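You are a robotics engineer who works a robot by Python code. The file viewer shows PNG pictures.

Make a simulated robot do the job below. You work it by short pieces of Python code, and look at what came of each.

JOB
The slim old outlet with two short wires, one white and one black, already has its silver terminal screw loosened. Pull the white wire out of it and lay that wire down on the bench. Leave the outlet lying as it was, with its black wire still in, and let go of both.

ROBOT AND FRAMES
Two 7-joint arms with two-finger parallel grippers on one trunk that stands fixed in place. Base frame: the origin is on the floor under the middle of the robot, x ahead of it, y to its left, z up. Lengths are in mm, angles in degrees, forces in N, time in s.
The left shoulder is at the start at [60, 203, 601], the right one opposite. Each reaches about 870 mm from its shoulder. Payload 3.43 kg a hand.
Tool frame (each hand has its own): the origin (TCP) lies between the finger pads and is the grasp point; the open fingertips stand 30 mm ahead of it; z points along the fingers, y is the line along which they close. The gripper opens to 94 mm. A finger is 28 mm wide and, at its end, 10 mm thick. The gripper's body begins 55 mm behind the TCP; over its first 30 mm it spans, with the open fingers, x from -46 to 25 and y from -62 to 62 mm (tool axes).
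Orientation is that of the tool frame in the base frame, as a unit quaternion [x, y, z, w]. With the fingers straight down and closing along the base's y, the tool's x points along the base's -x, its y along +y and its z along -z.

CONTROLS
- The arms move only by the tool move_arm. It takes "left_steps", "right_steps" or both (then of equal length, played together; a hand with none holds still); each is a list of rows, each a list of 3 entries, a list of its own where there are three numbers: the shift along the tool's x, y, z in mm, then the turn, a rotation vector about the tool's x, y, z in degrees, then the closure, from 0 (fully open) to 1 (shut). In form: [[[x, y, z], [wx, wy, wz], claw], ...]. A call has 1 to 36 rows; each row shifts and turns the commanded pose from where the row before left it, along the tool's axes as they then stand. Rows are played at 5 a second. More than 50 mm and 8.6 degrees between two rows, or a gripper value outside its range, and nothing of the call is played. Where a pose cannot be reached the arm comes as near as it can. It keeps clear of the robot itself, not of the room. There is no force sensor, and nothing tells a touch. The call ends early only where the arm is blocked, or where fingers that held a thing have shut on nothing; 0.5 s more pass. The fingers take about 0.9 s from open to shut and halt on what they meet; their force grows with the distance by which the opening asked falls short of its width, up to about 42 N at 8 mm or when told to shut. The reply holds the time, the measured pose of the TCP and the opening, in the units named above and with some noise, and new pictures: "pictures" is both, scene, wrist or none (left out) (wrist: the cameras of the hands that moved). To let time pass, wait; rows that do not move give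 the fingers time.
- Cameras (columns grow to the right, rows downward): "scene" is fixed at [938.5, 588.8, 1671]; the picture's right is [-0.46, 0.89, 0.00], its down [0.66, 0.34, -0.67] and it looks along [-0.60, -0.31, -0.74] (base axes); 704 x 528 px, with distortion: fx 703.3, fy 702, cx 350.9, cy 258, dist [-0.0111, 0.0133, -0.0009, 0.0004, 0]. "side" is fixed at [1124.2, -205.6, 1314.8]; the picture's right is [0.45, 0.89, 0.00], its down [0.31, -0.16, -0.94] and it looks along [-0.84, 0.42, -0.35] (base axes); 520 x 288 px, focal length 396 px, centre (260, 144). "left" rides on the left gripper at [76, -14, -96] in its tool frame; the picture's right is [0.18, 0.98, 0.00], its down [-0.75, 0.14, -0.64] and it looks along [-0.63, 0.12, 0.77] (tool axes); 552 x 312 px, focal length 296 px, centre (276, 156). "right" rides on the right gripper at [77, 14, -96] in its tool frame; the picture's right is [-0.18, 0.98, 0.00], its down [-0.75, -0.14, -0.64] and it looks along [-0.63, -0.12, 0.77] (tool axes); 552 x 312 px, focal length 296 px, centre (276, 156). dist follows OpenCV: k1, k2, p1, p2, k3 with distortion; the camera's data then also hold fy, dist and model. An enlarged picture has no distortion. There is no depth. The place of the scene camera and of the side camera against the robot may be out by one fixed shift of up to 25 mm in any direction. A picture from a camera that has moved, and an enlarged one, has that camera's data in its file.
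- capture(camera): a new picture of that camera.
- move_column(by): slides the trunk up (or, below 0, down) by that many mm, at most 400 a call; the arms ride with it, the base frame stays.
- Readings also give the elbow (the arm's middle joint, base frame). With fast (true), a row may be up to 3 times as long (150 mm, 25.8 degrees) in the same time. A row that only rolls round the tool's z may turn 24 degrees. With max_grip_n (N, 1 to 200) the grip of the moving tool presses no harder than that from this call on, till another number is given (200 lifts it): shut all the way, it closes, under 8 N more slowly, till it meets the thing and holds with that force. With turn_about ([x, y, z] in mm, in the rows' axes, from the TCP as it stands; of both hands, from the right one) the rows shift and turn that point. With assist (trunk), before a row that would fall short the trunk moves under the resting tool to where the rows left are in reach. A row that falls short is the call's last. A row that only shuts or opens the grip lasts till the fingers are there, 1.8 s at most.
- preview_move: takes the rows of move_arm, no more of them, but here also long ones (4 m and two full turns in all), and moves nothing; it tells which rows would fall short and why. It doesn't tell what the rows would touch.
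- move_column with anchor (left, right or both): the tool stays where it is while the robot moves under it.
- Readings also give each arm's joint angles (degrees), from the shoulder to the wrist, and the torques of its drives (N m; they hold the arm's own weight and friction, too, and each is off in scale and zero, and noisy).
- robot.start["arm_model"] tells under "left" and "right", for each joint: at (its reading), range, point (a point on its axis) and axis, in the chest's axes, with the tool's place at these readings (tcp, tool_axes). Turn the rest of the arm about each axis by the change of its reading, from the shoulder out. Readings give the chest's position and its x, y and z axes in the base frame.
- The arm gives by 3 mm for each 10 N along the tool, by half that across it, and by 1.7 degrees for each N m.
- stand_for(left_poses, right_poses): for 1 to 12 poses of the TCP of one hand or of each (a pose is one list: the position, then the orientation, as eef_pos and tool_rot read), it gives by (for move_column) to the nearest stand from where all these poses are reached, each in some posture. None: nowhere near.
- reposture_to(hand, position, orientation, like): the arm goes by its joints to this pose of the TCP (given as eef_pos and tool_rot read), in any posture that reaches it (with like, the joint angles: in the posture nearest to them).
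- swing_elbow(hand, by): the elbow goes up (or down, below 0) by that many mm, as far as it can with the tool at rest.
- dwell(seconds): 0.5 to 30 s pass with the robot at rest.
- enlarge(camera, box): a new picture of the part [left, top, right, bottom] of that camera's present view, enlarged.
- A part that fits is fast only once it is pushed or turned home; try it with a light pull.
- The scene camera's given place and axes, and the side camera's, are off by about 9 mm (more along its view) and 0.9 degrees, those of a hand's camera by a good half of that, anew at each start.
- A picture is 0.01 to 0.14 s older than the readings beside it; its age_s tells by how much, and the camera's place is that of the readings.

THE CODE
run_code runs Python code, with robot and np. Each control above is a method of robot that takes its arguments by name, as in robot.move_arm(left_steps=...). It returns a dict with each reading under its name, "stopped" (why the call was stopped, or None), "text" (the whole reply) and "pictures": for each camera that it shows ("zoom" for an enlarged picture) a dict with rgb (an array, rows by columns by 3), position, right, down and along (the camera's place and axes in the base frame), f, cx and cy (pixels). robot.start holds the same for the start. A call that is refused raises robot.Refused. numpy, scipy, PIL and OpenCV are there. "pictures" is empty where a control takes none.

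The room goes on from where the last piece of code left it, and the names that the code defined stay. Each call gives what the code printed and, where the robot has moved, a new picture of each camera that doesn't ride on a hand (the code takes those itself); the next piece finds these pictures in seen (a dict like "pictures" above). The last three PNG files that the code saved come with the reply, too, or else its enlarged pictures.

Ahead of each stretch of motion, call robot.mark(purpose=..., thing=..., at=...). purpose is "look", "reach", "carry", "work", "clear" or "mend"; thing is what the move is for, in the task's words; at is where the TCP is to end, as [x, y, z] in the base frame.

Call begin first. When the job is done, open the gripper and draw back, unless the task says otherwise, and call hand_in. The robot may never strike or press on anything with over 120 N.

Request:
begin()

```text
The code runs in /workdir/runs/start0.
t: 0.0
left_eef_pos: [150.8, 472.8, 884.3]
left_tool_rot: [0.0, 1.0, 0.0, 0.0]
left_finger_gap: 94.2
left_joint angles: [73.2, -24.5, 10.5, 75.6, -4.9, 110.5, -65.5]
left_joint torques: [-0.57, -6.99, 0.41, -5.93, 0.01, -0.02, -0.05]
left_elbow: [31.5, 213.0, 943.7]
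right_eef_pos: [425.7, -202.0, 857.6]
right_tool_rot: [-0.001, 1.0, -0.001, -0.001]
right_finger_gap: 94.0
right_joint angles: [-22.0, 9.8, 2.0, 68.1, -19.8, 109.5, 18.5]
right_joint torques: [-3.85, -6.8, 2.5, -6.12, 0.02, 0.09, 0.01]
right_elbow: [144.6, -282.5, 924.3]
trunk travel left (down, up): [-156.0, 94.0]
chest position: [-0.1, -0.9, 598.9]
chest axes: [[1.0, 0.0, -0.0012], [0.0, 1.0, -0.0003], [0.0012, 0.0003, 1.0]]
at 0 s; pictures: scene, side
```

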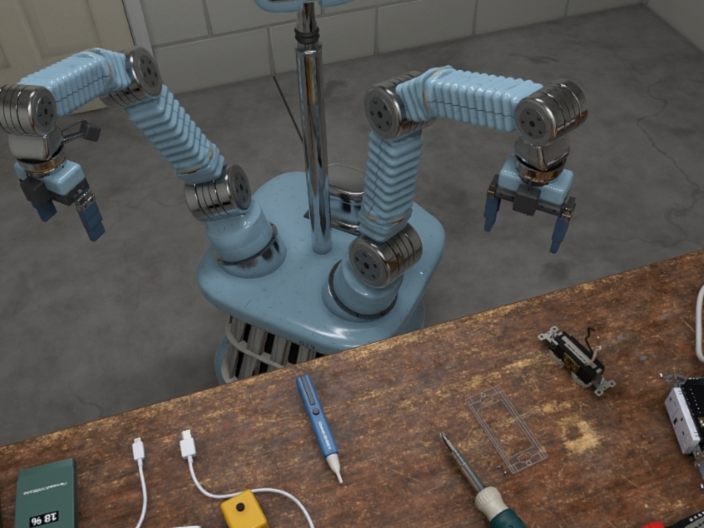

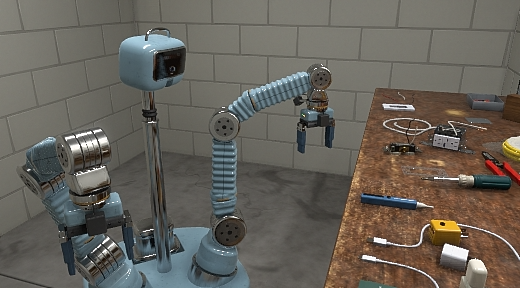

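```python
import json
print(robot.start.keys())
print(robot.start['arm_model'])
for k,v in robot.start['pictures'].items():
    print(k,{a:b for a,b in v.items() if a!='rgb'})
z1=robot.enlarge(camera='scene',box=[520,305,640,405])
z2=robot.enlarge(camera='side',box=[365,120,452,168])
print(z1['text']);print(z2['text'])
```

```text
dict_keys(['stopped', 'text', 't', 'left_eef_pos', 'left_tool_rot', 'left_finger_gap', 'left_joint angles', 'left_joint torques', 'left_elbow', 'right_eef_pos', 'right_tool_rot', 'right_finger_gap', 'right_joint angles', 'right_joint torques', 'right_elbow', 'trunk travel left (down, up)', 'chest position', 'chest axes', 'pictures', 'arm_model'])
{'left': {'at': [73.2, -24.53, 10.47, 75.62, -4.93, 110.51, -65.46], 'range': [[-129.0, 129.0], [-84.0, 118.0], [-147.0, 147.0], [2.0, 147.0], [-164.0, 164.0], [-115.0, 115.0], [-172.0, 172.0]], 'point': [[59.4, 147.2, -150.9], [59.3, 202.6, 1.2], [46.8, 196.3, 103.2], [33.4, 214.1, 345.2], [64.6, 290.2, 414.9], [148.4, 473.6, 490.5], [148.5, 473.7, 420.5]], 'axis': [[-0.0012, 0.3426, 0.9395], [-0.9572, 0.2716, -0.1002], [0.1213, 0.0617, -0.9907], [-0.8935, 0.4417, -0.0818], [-0.3889, -0.8517, -0.3513], [-0.9095, 0.4158, -0.0013], [-0.0016, -0.0003, 1.0]], 'slides': [False, False, False, False, False, False, False], 'tcp': [148.7, 473.7, 285.5], 'tool_axes': [[-1.0, 0.0005, -0.0016], [0.0005, 1.0, 0.0003], [0.0016, 0.0003, -1.0]]}, 'right': {'at': [-21.96, 9.8, 2.03, 68.05, -19.78, 109.46, 18.53], 'range': [[-129.0, 129.0], [-84.0, 118.0], [-147.0, 147.0], [2.0, 147.0], [-164.0, 164.0], [-115.0, 115.0], [-172.0, 172.0]], 'point': [[59.4, -147.5, -151.0], [59.3, -203.0, 1.1], [75.4, -231.7, 98.6], [145.9, -282.7, 325.5], [229.5, -267.7, 391.8], [422.0, -203.2, 463.9], [422.1, -203.2, 393.9]], 'axis': [[0.0012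, 0.3432, -0.9393], [-0.3743, 0.8711, 0.3179], [0.1566, -0.2785, 0.9476], [-0.4064, 0.8563, 0.3188], [0.8935, 0.2994, 0.3347], [-0.3178, 0.9482, 0.0], [0.0015, 0.0005, -1.0]], 'slides': [False, False, False, False, False, False, False], 'tcp': [422.3, -203.1, 258.9], 'tool_axes': [[-1.0, 0.0, -0.0015], [0.0, 1.0, 0.0005], [0.0015, 0.0005, -1.0]]}}
scene {'position': array([ 938.5,  588.8, 1671. ]), 'right': array([-0.4572,  0.8894,  0.    ]), 'down': array([ 0.6603,  0.3394, -0.6699]), 'along': array([-0.5958, -0.3063, -0.7424]), 'f': 703.3, 'cx': 350.9, 'cy': 258.0, 'fy': 702.0, 'dist': array([-0.0111,  0.0133, -0.0009,  0.0004,  0.    ]), 'model': 'radial', 'age_s': 0.025}
right {'position': array([ 348.5, -185.3,  954.1]), 'right': array([ 1.830e-01,  9.831e-01, -9.000e-04]), 'down': array([ 0.7545, -0.1399,  0.6411]), 'along': array([ 0.6302, -0.118 , -0.7674]), 'f': 296.1, 'cx': 276.0, 'cy': 156.0, 'age_s': 0.023}
left {'position': array([ 73.8, 460.3, 981.2]), 'right': array([-1.845e-01,  9.828e-01,  5.000e-04]), 'down': array([0.7551, 0.1415, 0.6401]), 'along': array([ 0.629 ,  0.1185, -0.7683]), 'f': 296.1, 'cx': 276.0, 'cy': 156.0, 'age_s': 0.027}
side {'position': array([1124.2, -205.6, 1314.8]), 'right': array([0.45 , 0.893, 0.   ]), 'down': array([ 0.3136, -0.158 , -0.9363]), 'along': array([-0.8361,  0.4214, -0.3511]), 'f': 395.6, 'cx': 260.0, 'cy': 144.0, 'age_s': 0.028}
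5.22 times; it has an f, cx and cy of its own
5.98 times; it has an f, cx and cy of its own
at 0 s; pictures: 002_zoom.png, 003_zoom.png
```

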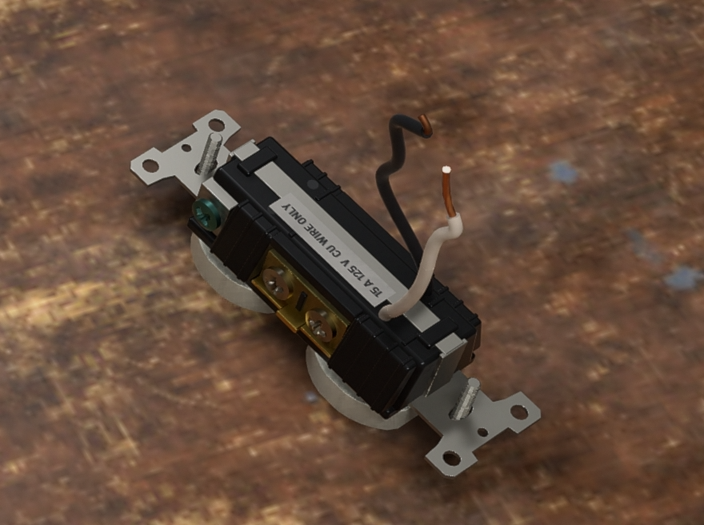

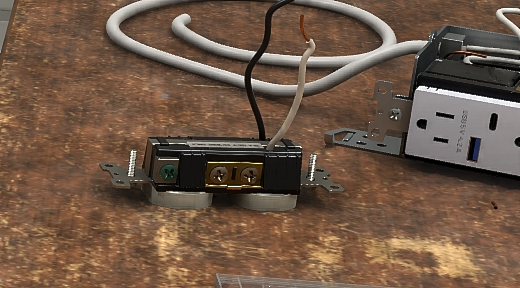

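```python
from PIL import Image
import cv2
Z1=z1['pictures']['zoom'];Z2=z2['pictures']['zoom']
for Z in (Z1,Z2): print({a:b for a,b in Z.items() if a!='rgb'},Z['rgb'].shape)
def save(p,name,s=1):
    im=Image.fromarray(p['rgb'] if isinstance(p,dict) else p)
    if s!=1: im=im.resize((int(im.width*s),int(im.height*s)),Image.LANCZOS)
    im.save(name)
save(robot.start['pictures']['left'],'l.png',2)
save(robot.start['pictures']['right'],'r.png',2)
Z3=robot.enlarge(camera='side',box=[365,112,452,160])['pictures']['zoom']
save(Z3,'s.png',2)
```

```text
{'position': array([ 938.5,  588.8, 1671. ]), 'right': array([-0.4572,  0.8894,  0.    ]), 'down': array([ 0.6603,  0.3394, -0.6699]), 'along': array([-0.5958, -0.3063, -0.7424]), 'f': 3673.8, 'cx': -846.2, 'cy': -246.6, 'age_s': 0.025} (525, 704, 3)
{'position': array([1124.2, -205.6, 1314.8]), 'right': array([0.45 , 0.893, 0.   ]), 'down': array([ 0.3136, -0.158 , -0.9363]), 'along': array([-0.8361,  0.4214, -0.3511]), 'f': 2364.7, 'cx': -627.6, 'cy': 144.0, 'age_s': 0.028} (288, 520, 3)
at 0 s; pictures: l.png, r.png, s.png
```

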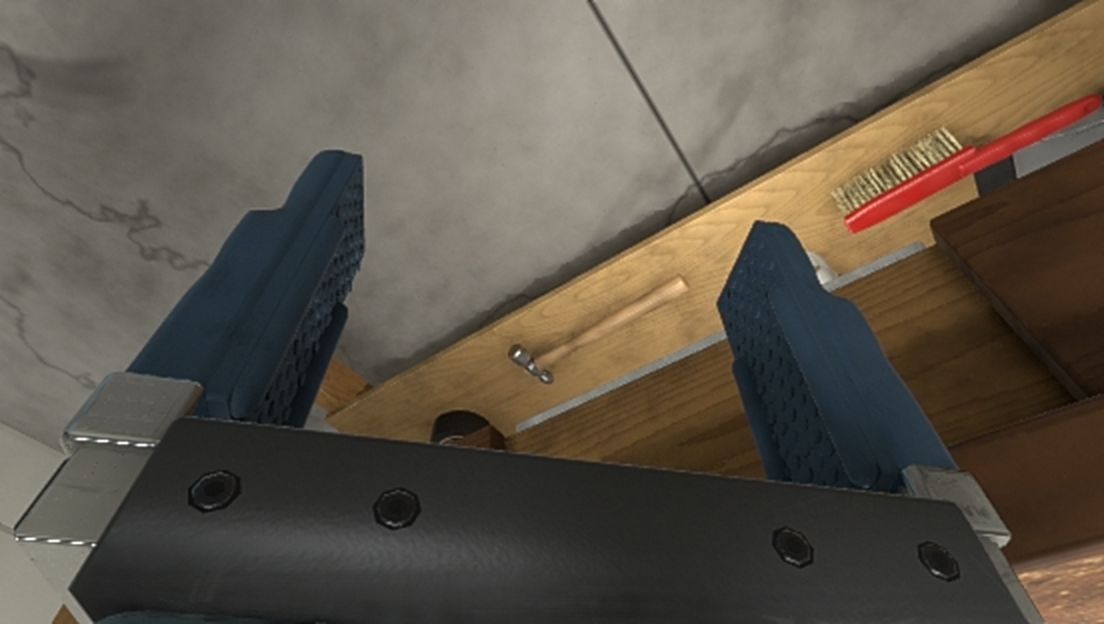

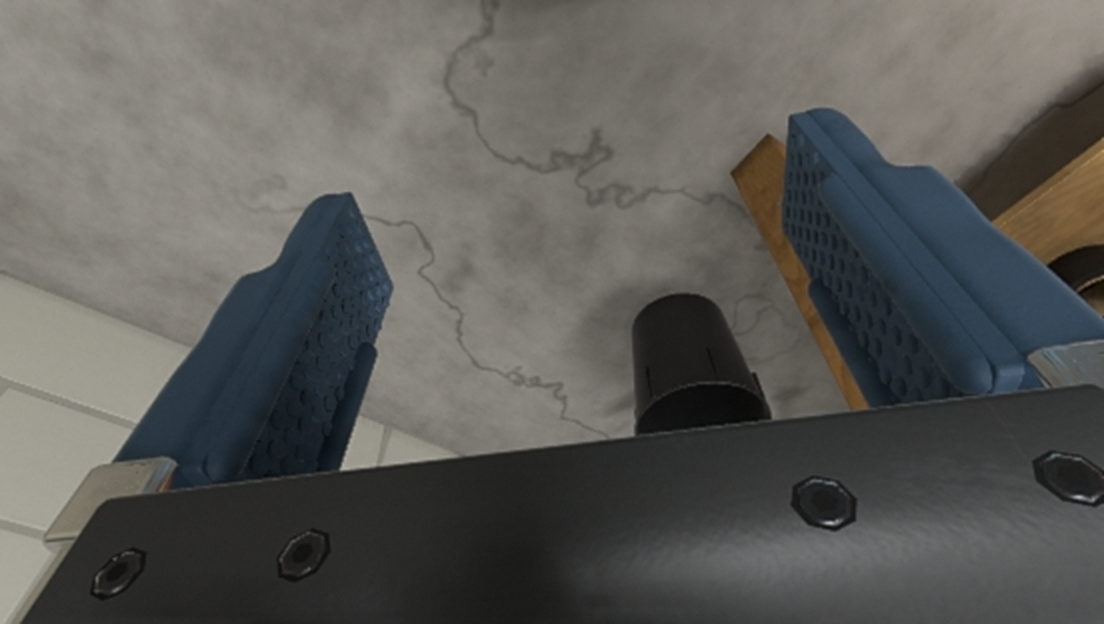

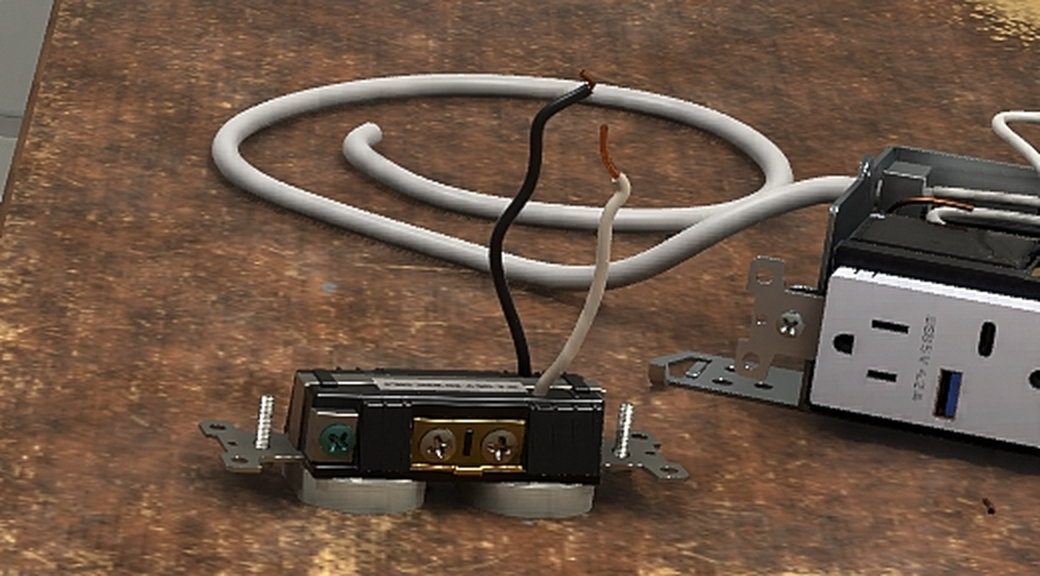

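```python
np.set_printoptions(precision=1,suppress=True)
def ray(p,u,v):
    d=p['along']+p['right']*(u-p['cx'])/p['f']+p['down']*(v-p['cy'])/p.get('fy',p['f'])
    return np.array(p['position'],float),d/np.linalg.norm(d)
def tri(*rs):
    A=np.zeros((3,3));b=np.zeros(3)
    for o,d in rs:
        M=np.eye(3)-np.outer(d,d);A+=M;b+=M@o
    x=np.linalg.solve(A,b)
    return x,[np.linalg.norm(np.cross(x-o,d)) for o,d in rs]
def proj(p,X):
    d=np.array(X,float)-p['position'];z=d@p['along']
    return np.stack([p['cx']+p['f']*(d@p['right'])/z,p['cy']+p.get('fy',p['f'])*(d@p['down'])/z],-1)
def onz(p,u,v,z):
    o,d=ray(p,u,v);return o+d*(z-o[2])/d[2]
F={'wtip':((446,170),(604,126)),'wins':((453,217),(618,178)),'went':((385,313),(541,391)),'btip':((423,117),(584,73)),
'scrA':((217,137),(267,398)),'scrB':((473,382),(627,405)),'green':((205,213),(337,439)),'s1':((277,282),(438,446)),'s2':((319,325),(500,446)),
'eA1':((150,165),(238,463)),'eA2':((216,124),(214,430)),'eB1':((452,458),(668,470)),'eB2':((519,412),(640,437))}
P={}
for k,(a,b) in F.items():
    x,e=tri(ray(Z1,*a),ray(Z3,b[0]/2,b[1]/2));P[k]=x;print(k,x,np.round(e,1))
save(Z1,'z1.png',2)
S=robot.start['pictures']['scene'];save(S,'scene.png',2)
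save(robot.start['pictures']['side'],'side.png',2.5)
```

```text
wtip [390.2 629.6 998.2] [10.2 10.2]
wins [391.6 634.8 985.4] [10.2 10.2]
went [382.  630.6 930.8] [10.3 10.3]
btip [ 390.1  620.9 1012.1] [10.4 10.4]
scrA [346.3 580.8 925.9] [10.5 10.5]
scrB [386.9 654.3 924.7] [10.2 10.2]
green [366.  584.4 921.4] [10.2 10.2]
s1 [376.5 605.7 919.5] [10.3 10.3]
s2 [383.8 617.9 919.7] [10. 10.]
eA1 [352.3 568.  913.6] [10.4 10.4]
eA2 [332.3 579.2 913.3] [10.6 10.6]
eB1 [400.2 655.8 912.3] [9.8 9.8]
eB2 [381.  667.1 912.4] [10.3 10.3]
at 0 s; pictures: z1.png, scene.png, side.png
```

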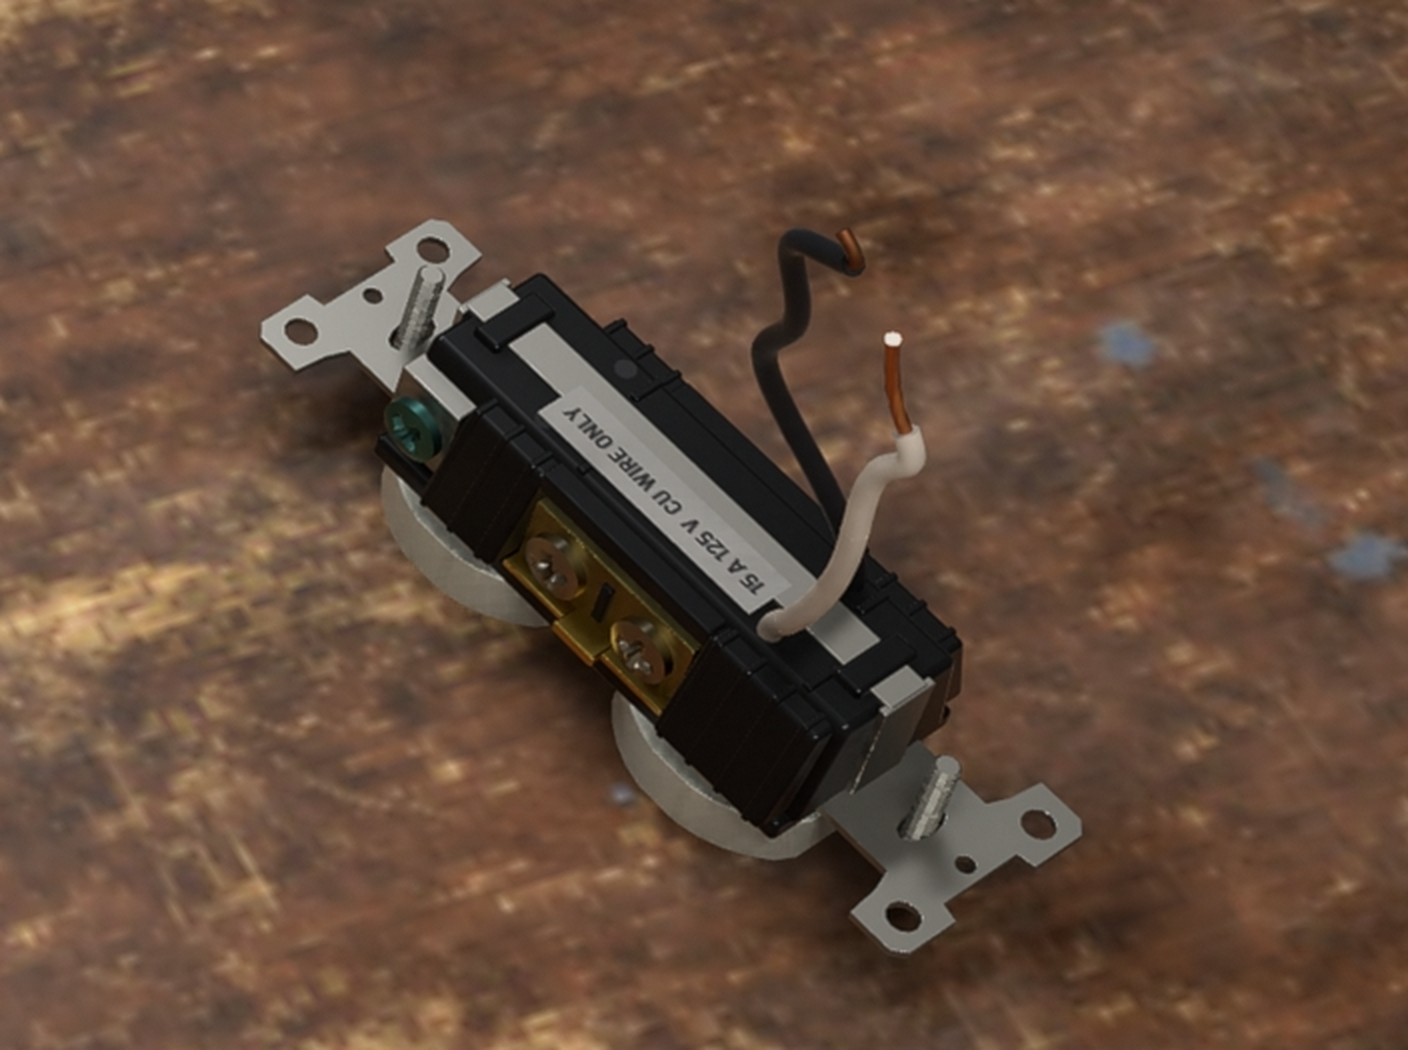

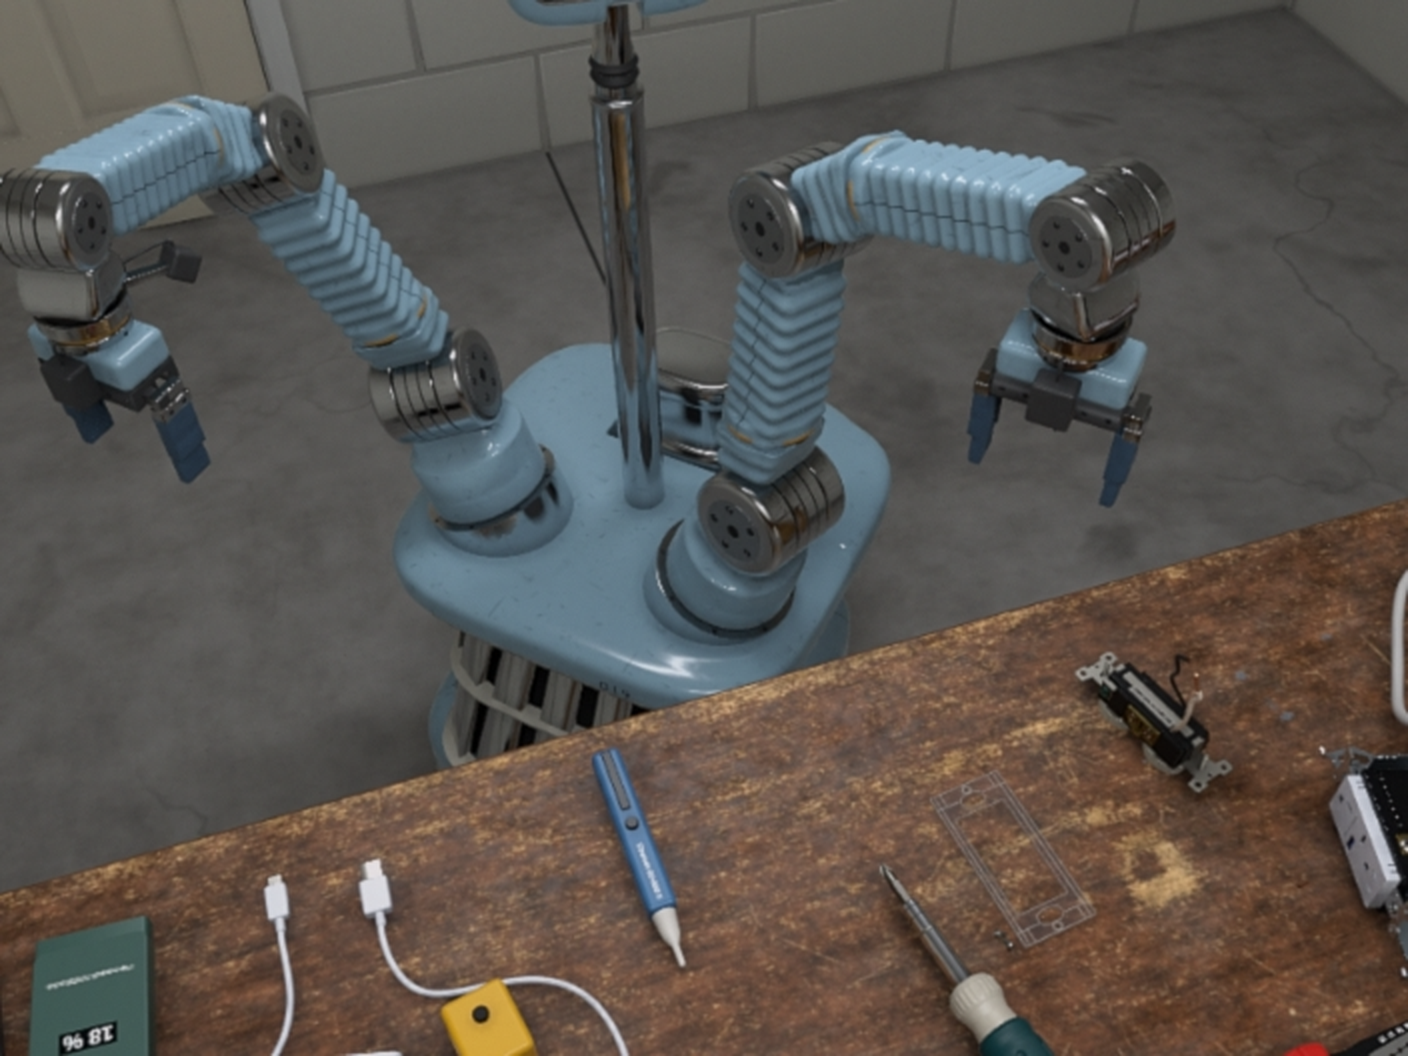

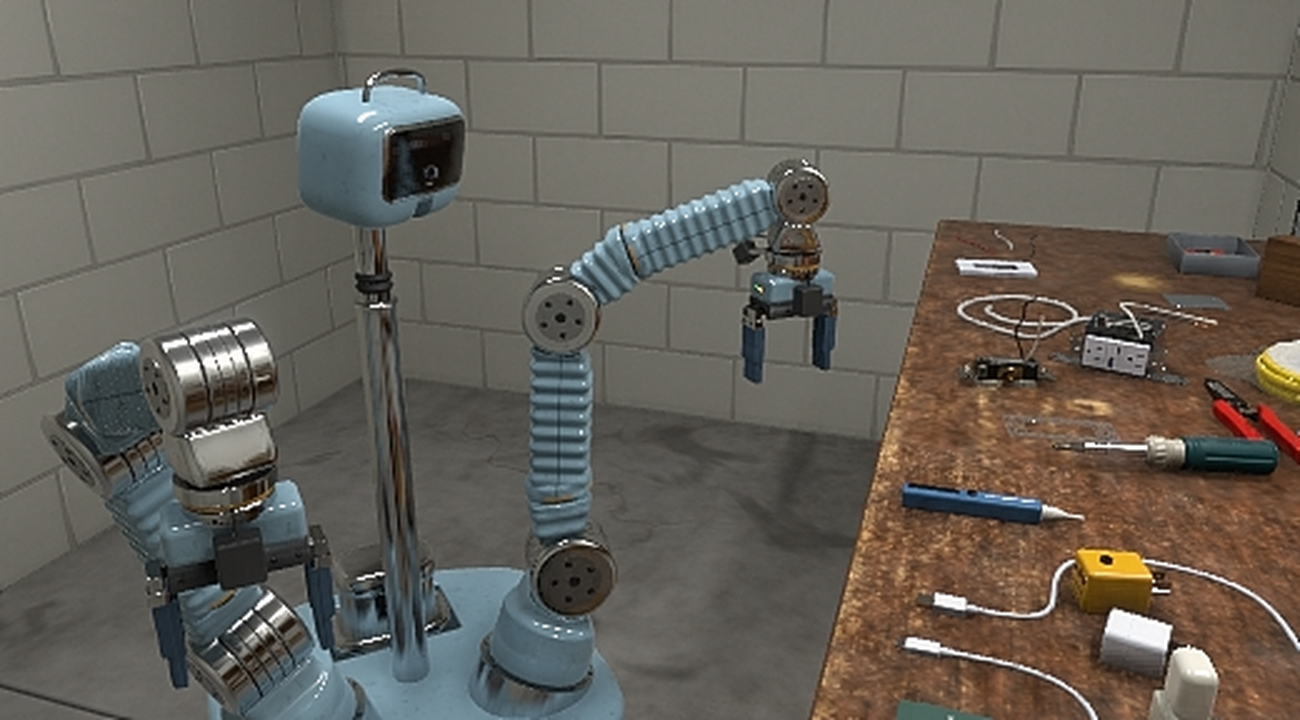

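```python
def enl(cam,box): return robot.enlarge(camera=cam,box=box)['pictures']['zoom']
A1=enl('scene',[470,170,590,260]);A2=enl('scene',[10,160,130,250])
B1=enl('side',[272,108,359,156]);B2=enl('side',[30,200,175,280])
save(A1,'a1.png',2);save(A2,'a2.png',2)
im=np.vstack([B1['rgb'][:,:520],B2['rgb'][:,:520]]);save(im,'b.png',2)
print(B1['rgb'].shape,B2['rgb'].shape)
from scipy.spatial.transform import Rotation as Ro
st=robot.start
for h,ps in (('left',(A1,B1)),('right',(A2,B2))):
    R=Ro.from_quat(st[h+'_tool_rot']).as_matrix();p=np.array(st[h+'_eef_pos'])
    for s in (-1,1):
        X=p+R@[0,s*52,30]
        print(h,s,X,[proj(q,X)*2 for q in ps])
```

```text
(288, 520, 3) (288, 520, 3)
left -1 [150.8 420.8 854.3] [array([149., 807.]), array([319.6, 534.2])]
left 1 [150.8 524.8 854.3] [array([ 884.6, 1064.4]), array([646. , 470.1])]
right -1 [ 425.7 -254.1  827.7] [array([435.4, 731.1]), array([268.3, 544.6])]
right 1 [ 425.5 -150.1  827.5] [array([992.4, 969.1]), array([684.6, 431.7])]
at 0 s; pictures: a1.png, a2.png, b.png
```

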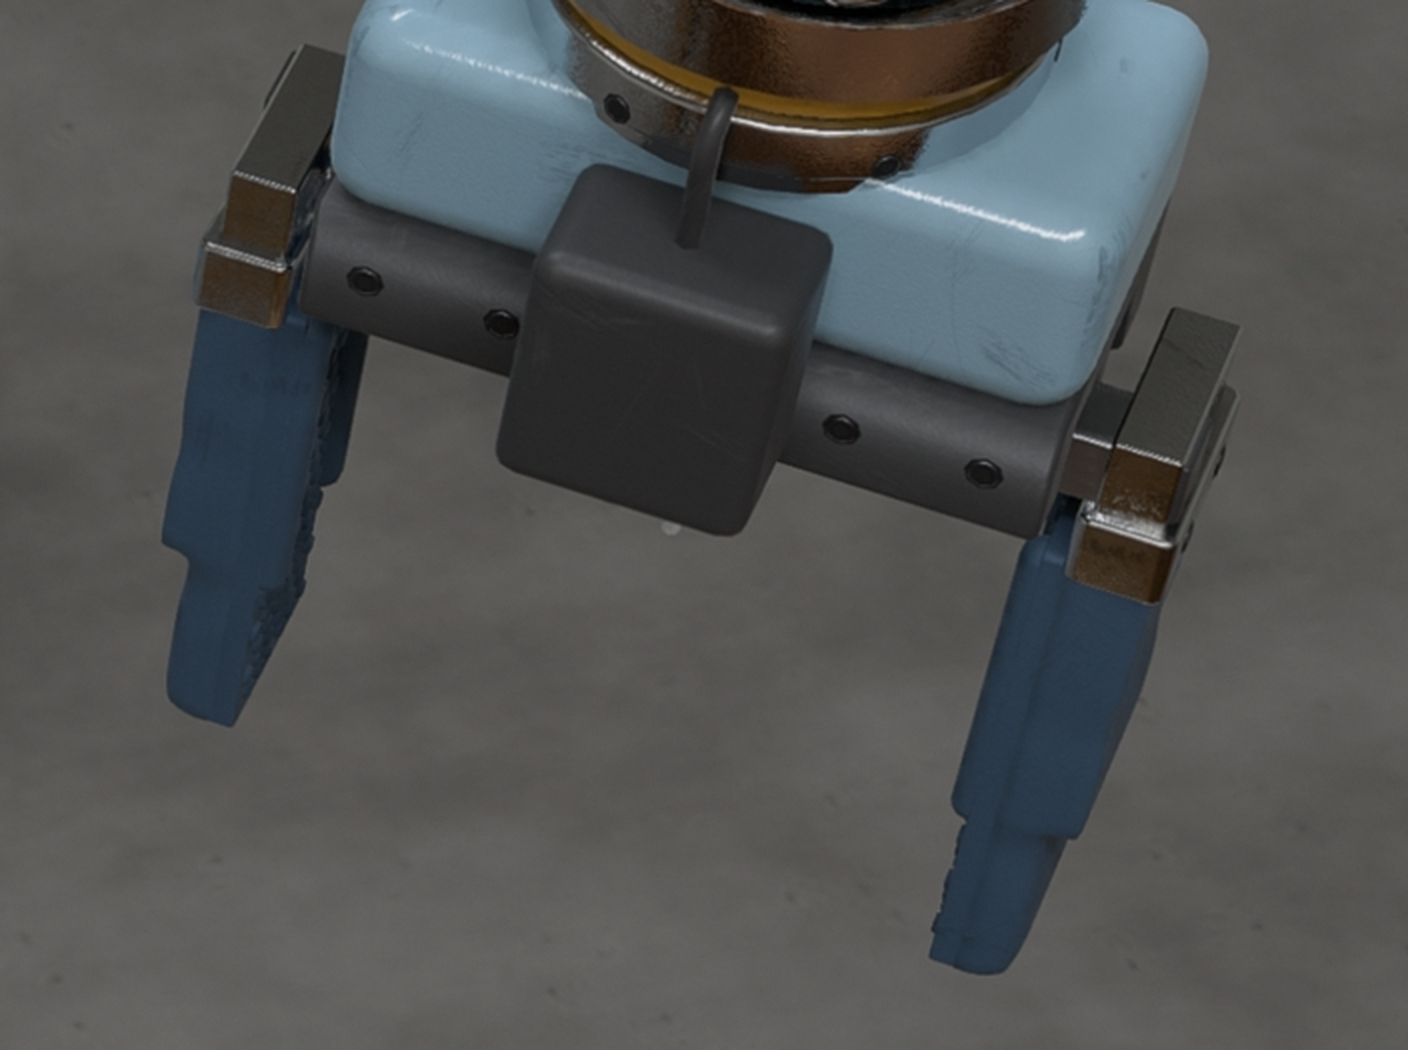

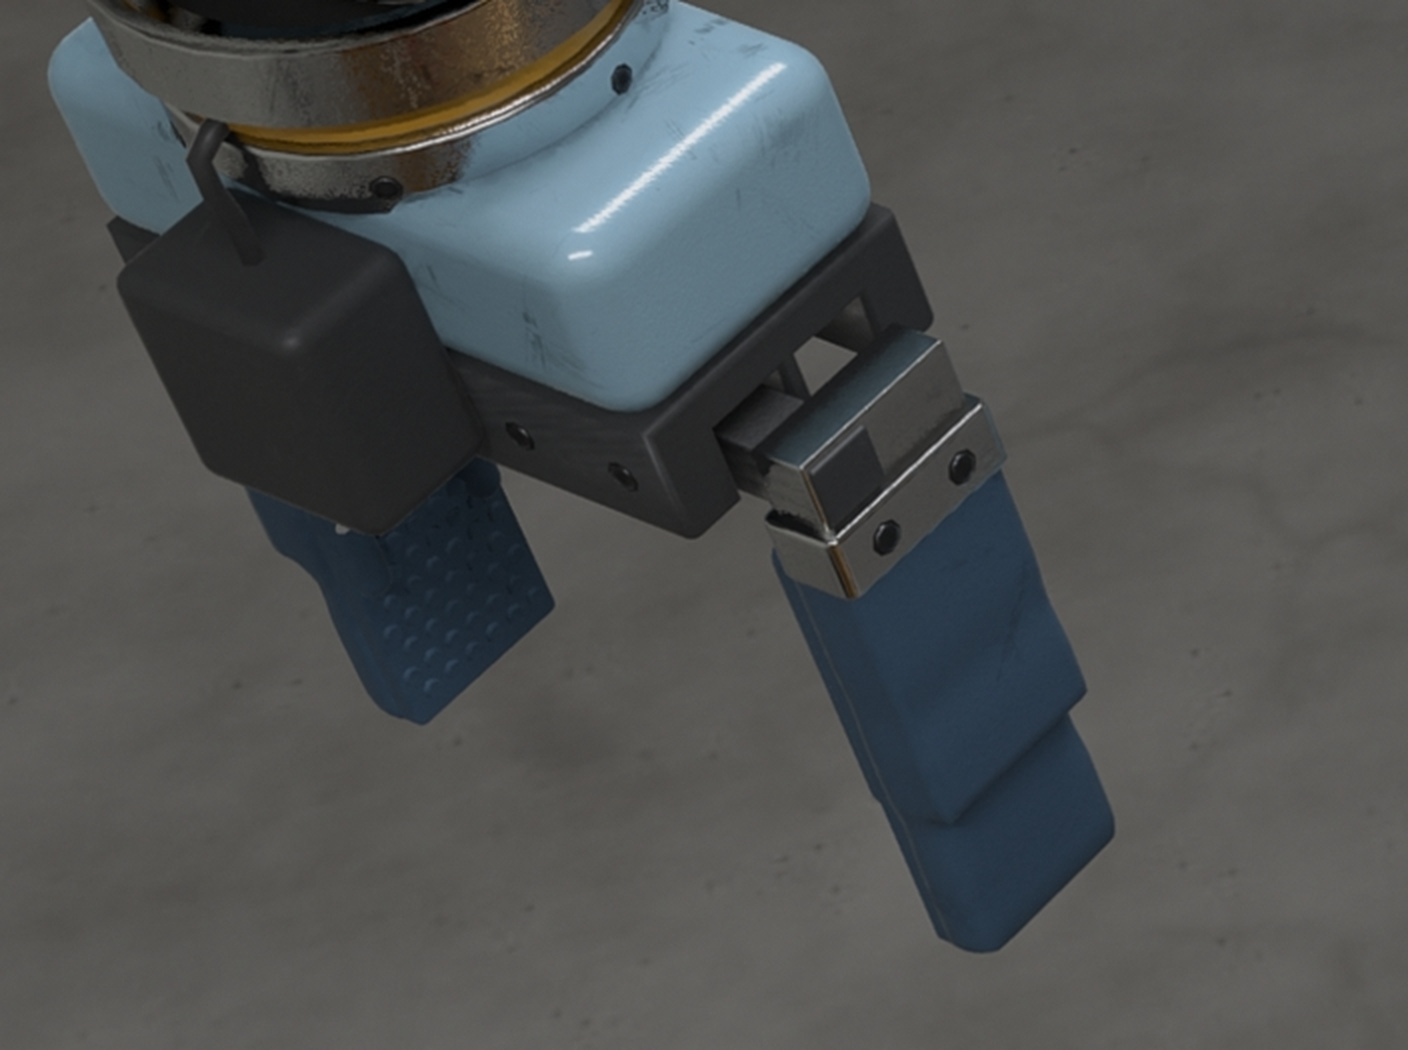

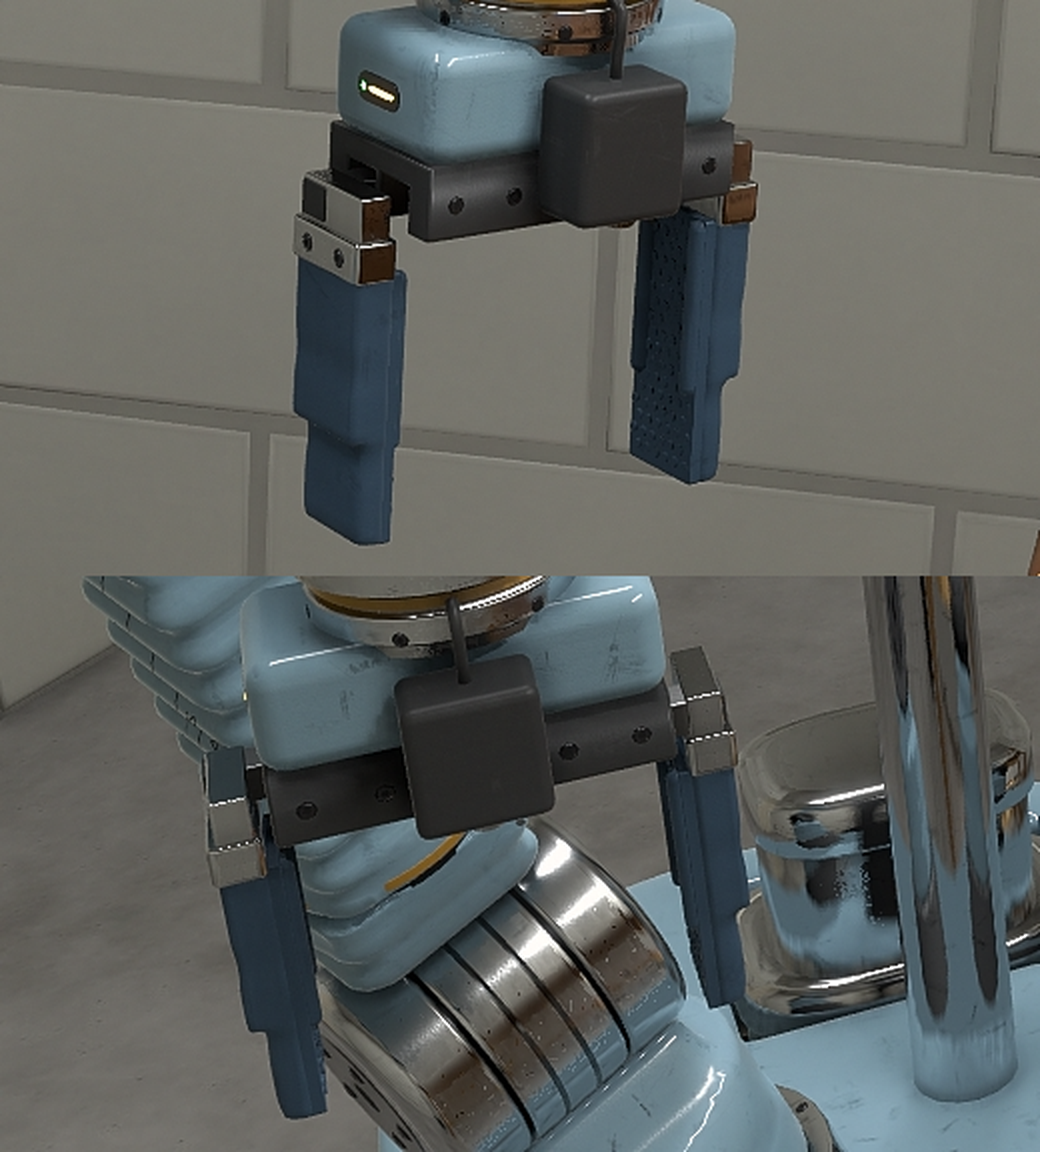

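```python
C1=enl('scene',[110,365,350,525]);C2=enl('side',[350,185,470,265])
save(C1,'c1.png',2);save(C2,'c2.png',2)
C3=enl('scene',[440,270,704,528]);save(C3,'c3.png',2)
```

```text
at 0 s; pictures: c1.png, c2.png, c3.png
```

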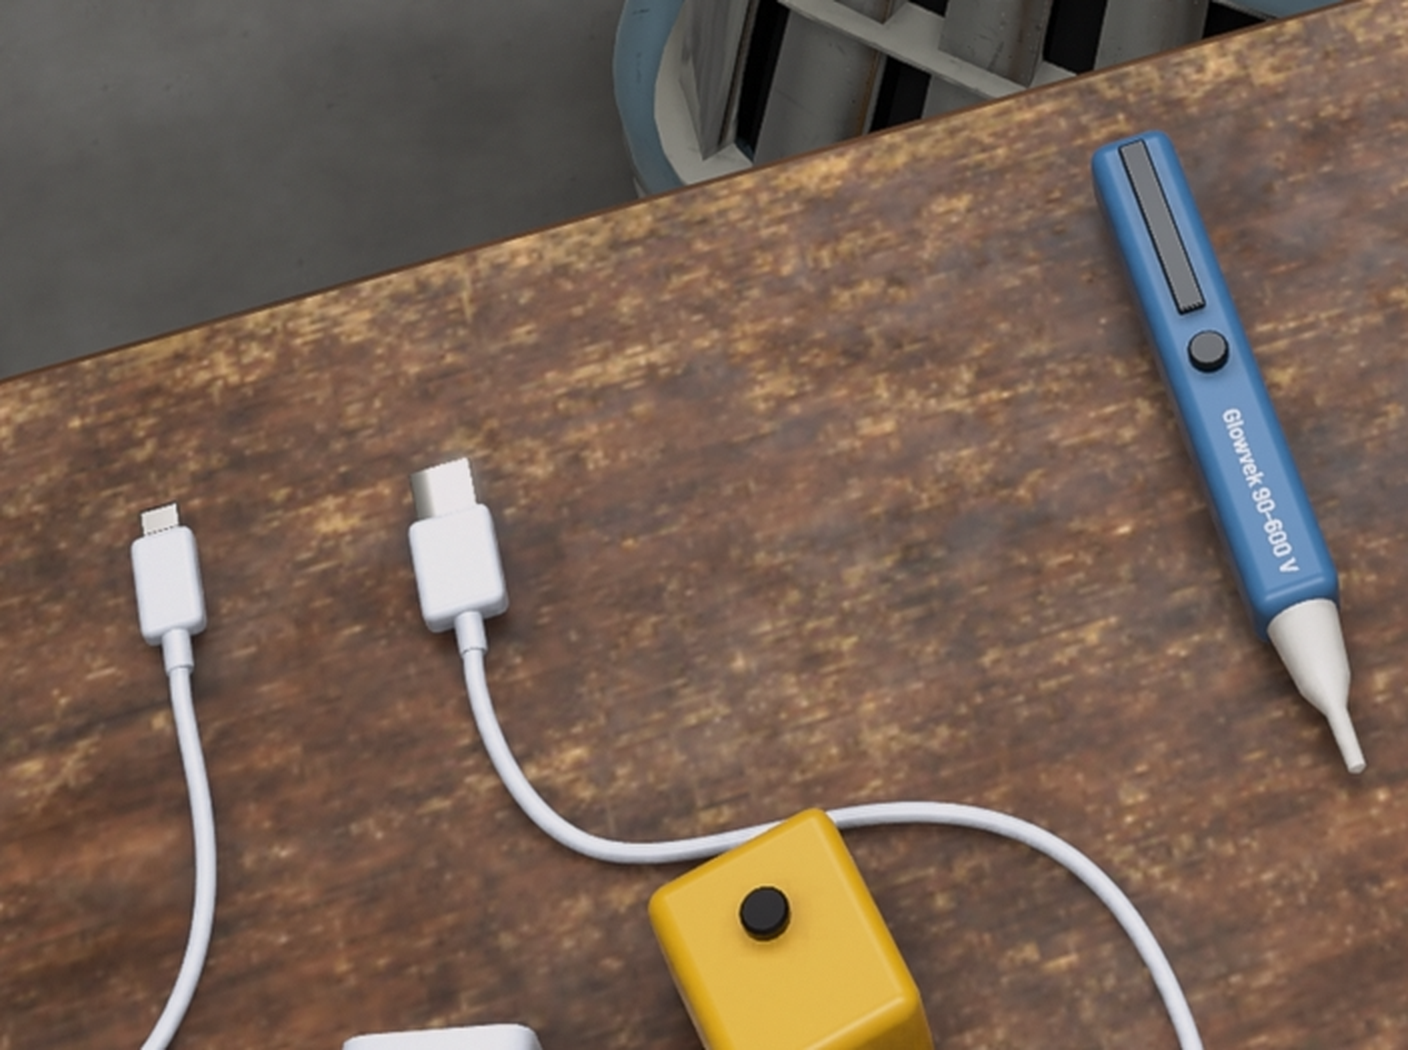

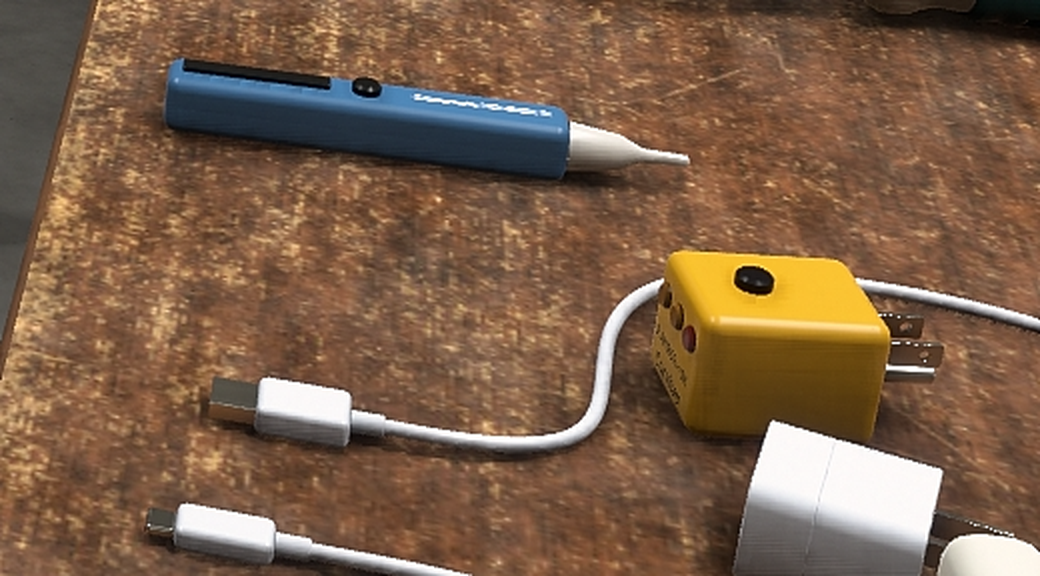

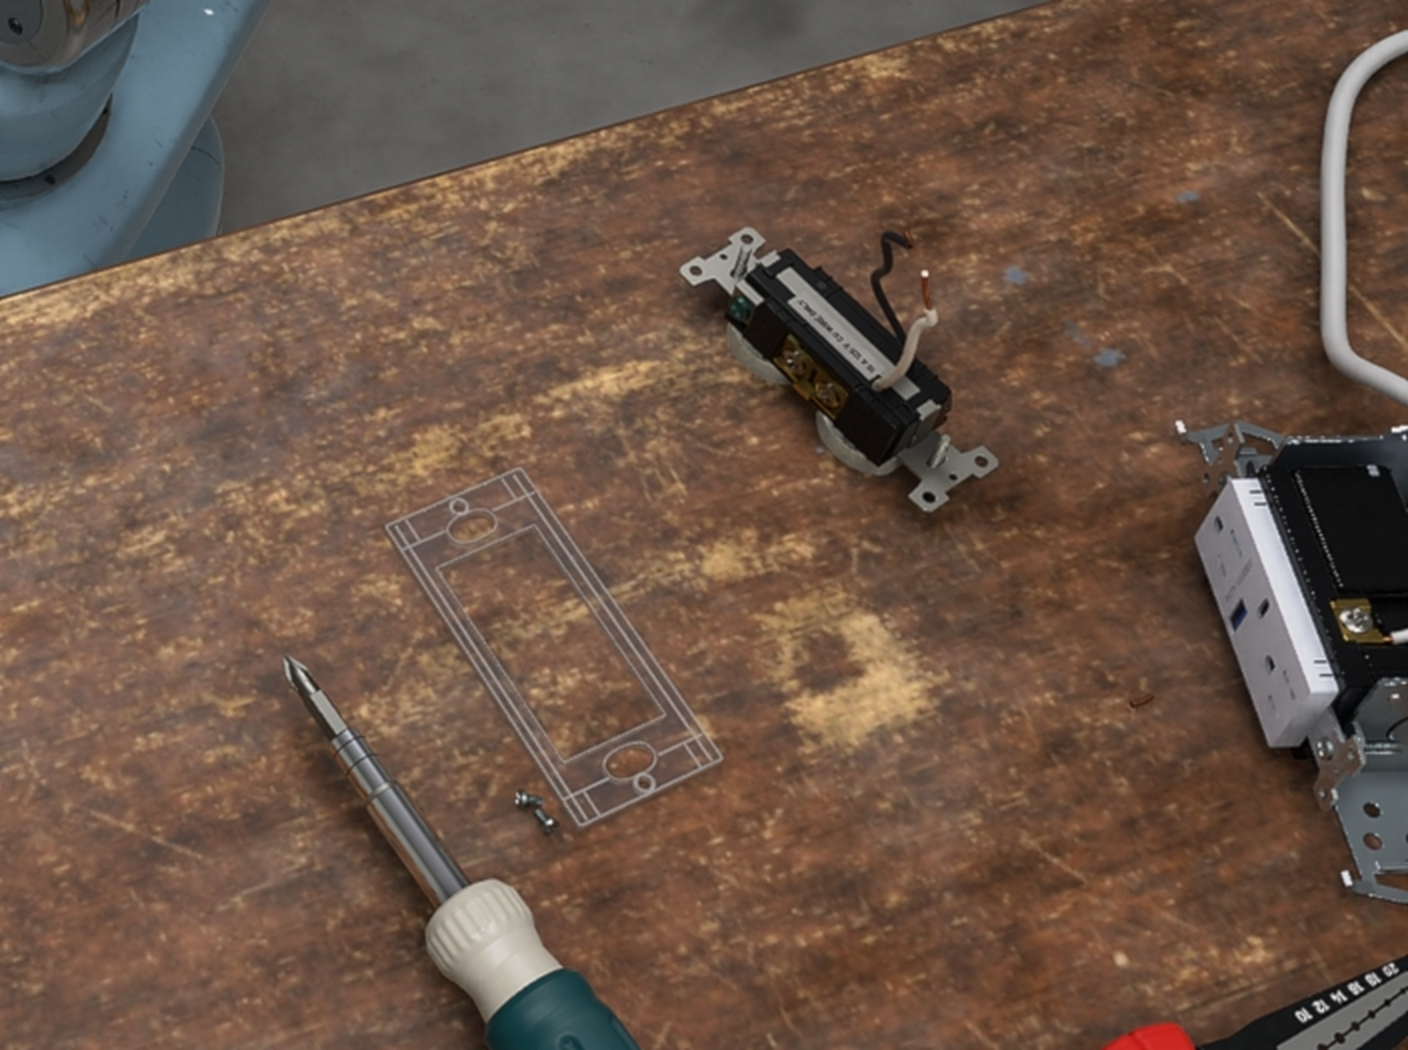

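```python
from scipy.optimize import least_squares
def corr(p,c):
    q=dict(p);R=Ro.from_rotvec(np.radians(c[3:6])).as_matrix()
    q['position']=p['position']+c[:3]
    for k in('right','down','along'): q[k]=R@p[k]
    return q
def tool(h,v,s=st):
    return np.array(s[h+'_eef_pos'])+Ro.from_quat(s[h+'_tool_rot']).apply(v)
known=[(0,A1,'left',(-1,-1),(233,726)),(0,A1,'left',(1,-1),(293,620)),(0,A1,'left',(-1,1),(930,958)),
(0,A2,'right',(-1,-1),(425,725)),(0,A2,'right',(1,-1),(555,604)),(0,A2,'right',(-1,1),(938,935)),
(1,B1,'left',(-1,-1),(390,541)),(1,B1,'left',(-1,1),(692,484)),(1,B1,'left',(1,1),(631,452)),
(1,B2,'right',(-1,-1),(327,535)),(1,B2,'right',(-1,1),(711,431))]
# gripper screws: idx -2,-1,1,2
scr=[(0,A1,'left',-2,(365,281)),(0,A1,'left',-1,(501,324)),(0,A1,'left',1,(841,429)),(0,A1,'left',2,(983,473)),
(0,A2,'right',1,(520,436)),(0,A2,'right',2,(623,477)),
(1,B1,'left',-2,(456,205)),(1,B1,'left',-1,(515,196)),(1,B1,'left',2,(709,165)),
(1,B2,'right',-2,(307,810-576)),(1,B2,'right',-1,(386,793-576)),(1,B2,'right',1,(568,751-576)),(1,B2,'right',2,(642,734-576))]
ties=[(Z1,(2*a[0],2*a[1]),Z3,b) for k,(a,b) in F.items()]
ties+=[(C1,(1357,769),C2,(689,160)),(C1,(1208,348),C2,(367,83)),(C1,(765,910),C2,(754,275)),(C1,(474,651),C2,(385,424)),(C1,(179,669),C2,(311,547)),(C1,(468,458),C2,(213,377))]
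def res(x):
    cs=[x[:6],x[6:12]];w=x[12];r=[]
    for c,p,h,(sx,sy),uv in known:
        o,d=ray(corr(p,cs[c]),uv[0]/2,uv[1]/2);X=tool(h,[sx*w,sy*47,30]);r+=list(np.cross(X-o,d)/0.8)
    for c,p,h,i,uv in scr:
        o,d=ray(corr(p,cs[c]),uv[0]/2,uv[1]/2);X=tool(h,[x[13],np.sign(i)*x[13+abs(i)],x[16]]);r+=list(np.cross(X-o,d)/0.5)
    for p,a,q,b in ties:
        r1=ray(corr(p,cs[0]),a[0]/2,a[1]/2);r2=ray(corr(q,cs[1]),b[0]/2,b[1]/2)
        n=np.cross(r1[1],r2[1]);r.append((r1[0]-r2[0])@n/np.linalg.norm(n)/0.6)
    for c in cs: r+=list(c[:3]/14)+list(c[3:]/0.7)
    r.append((w-13)/1.5)
    return np.array(r)
x0=np.zeros(17);x0[12:]=[13,-24,23,42,-65]
sol=least_squares(res,x0);print(np.round(sol.x,2).tolist(),np.sqrt(np.mean(sol.fun**2)))
CS,CD=sol.x[:6],sol.x[6:12]
for k,(a,b) in F.items():
    x,e=tri(ray(corr(Z1,CS),*a),ray(corr(Z3,CD),b[0]/2,b[1]/2));P[k]=x;print(k,x,np.round(e,1))
for p,a,q,b in ties[-6:]:
    print(tri(ray(corr(p,CS),a[0]/2,a[1]/2),ray(corr(q,CD),b[0]/2,b[1]/2)))
print('blue spot',tri(ray(corr(C3,CS),1187/2,197/2),ray(corr(Z3,CD),329/2,287/2)))
print('copper bit',tri(ray(corr(C3,CS),1142/2,701/2),ray(corr(Z3,CD),989/2,505/2)))
```

```text
[0.4, 2.29, -22.07, -0.8, -0.48, -0.21, 7.51, -9.28, -8.0, 0.26, 0.35, 0.23, 12.84, -23.5, 21.49, 39.26, -63.81] 0.5152510531596508
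wtip [402.8 619.7 993.8] [0.1 0.1]
wins [404.3 624.7 981.2] [0.1 0.1]
went [395.1 620.  927.4] [0.1 0.1]
btip [ 402.3  611.4 1007.3] [0. 0.]
scrA [358.8 571.2 921.7] [0.1 0.1]
scrB [400.4 642.9 921.9] [0. 0.]
green [378.4 574.8 917.4] [0.1 0.1]
s1 [389.2 595.6 915.9] [0.2 0.2]
s2 [396.7 607.5 916.3] [0. 0.]
eA1 [364.5 558.7 909.5] [0.2 0.2]
eA2 [345.  569.5 909.2] [0.1 0.1]
eB1 [413.7 644.3 909.8] [0.2 0.2]
eB2 [395.  655.2 910. ] [0. 0.]
(array([652.5, 419.8, 909.1]), [np.float64(0.06869865735993501), np.float64(0.06869865735973221)])
(array([592.2, 355.3, 920.2]), [np.float64(0.1059753575646089), np.float64(0.10597535756468665)])
(array([733. , 344.3, 936.3]), [np.float64(0.18590080608512644), np.float64(0.18590080608535403)])
(array([706.3, 254.9, 904.5]), [np.float64(0.1310574533839412), np.float64(0.13105745338417446)])
(array([734.7, 205.5, 903.9]), [np.float64(0.05343733388039546), np.float64(0.05343733388047167)])
(array([673.2, 229.9, 905.5]), [np.float64(0.02289411780858204), np.float64(0.02289411780835621)])
blue spot (array([257.1, 692.5, 899.2]), [np.float64(0.24525467606952875), np.float64(0.2452546760695271)])
copper bit (array([446., 715., 900.]), [np.float64(0.36658603894696234), np.float64(0.3665860389471977)])
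at 0 s; pictures: none, as the robot has not moved
```

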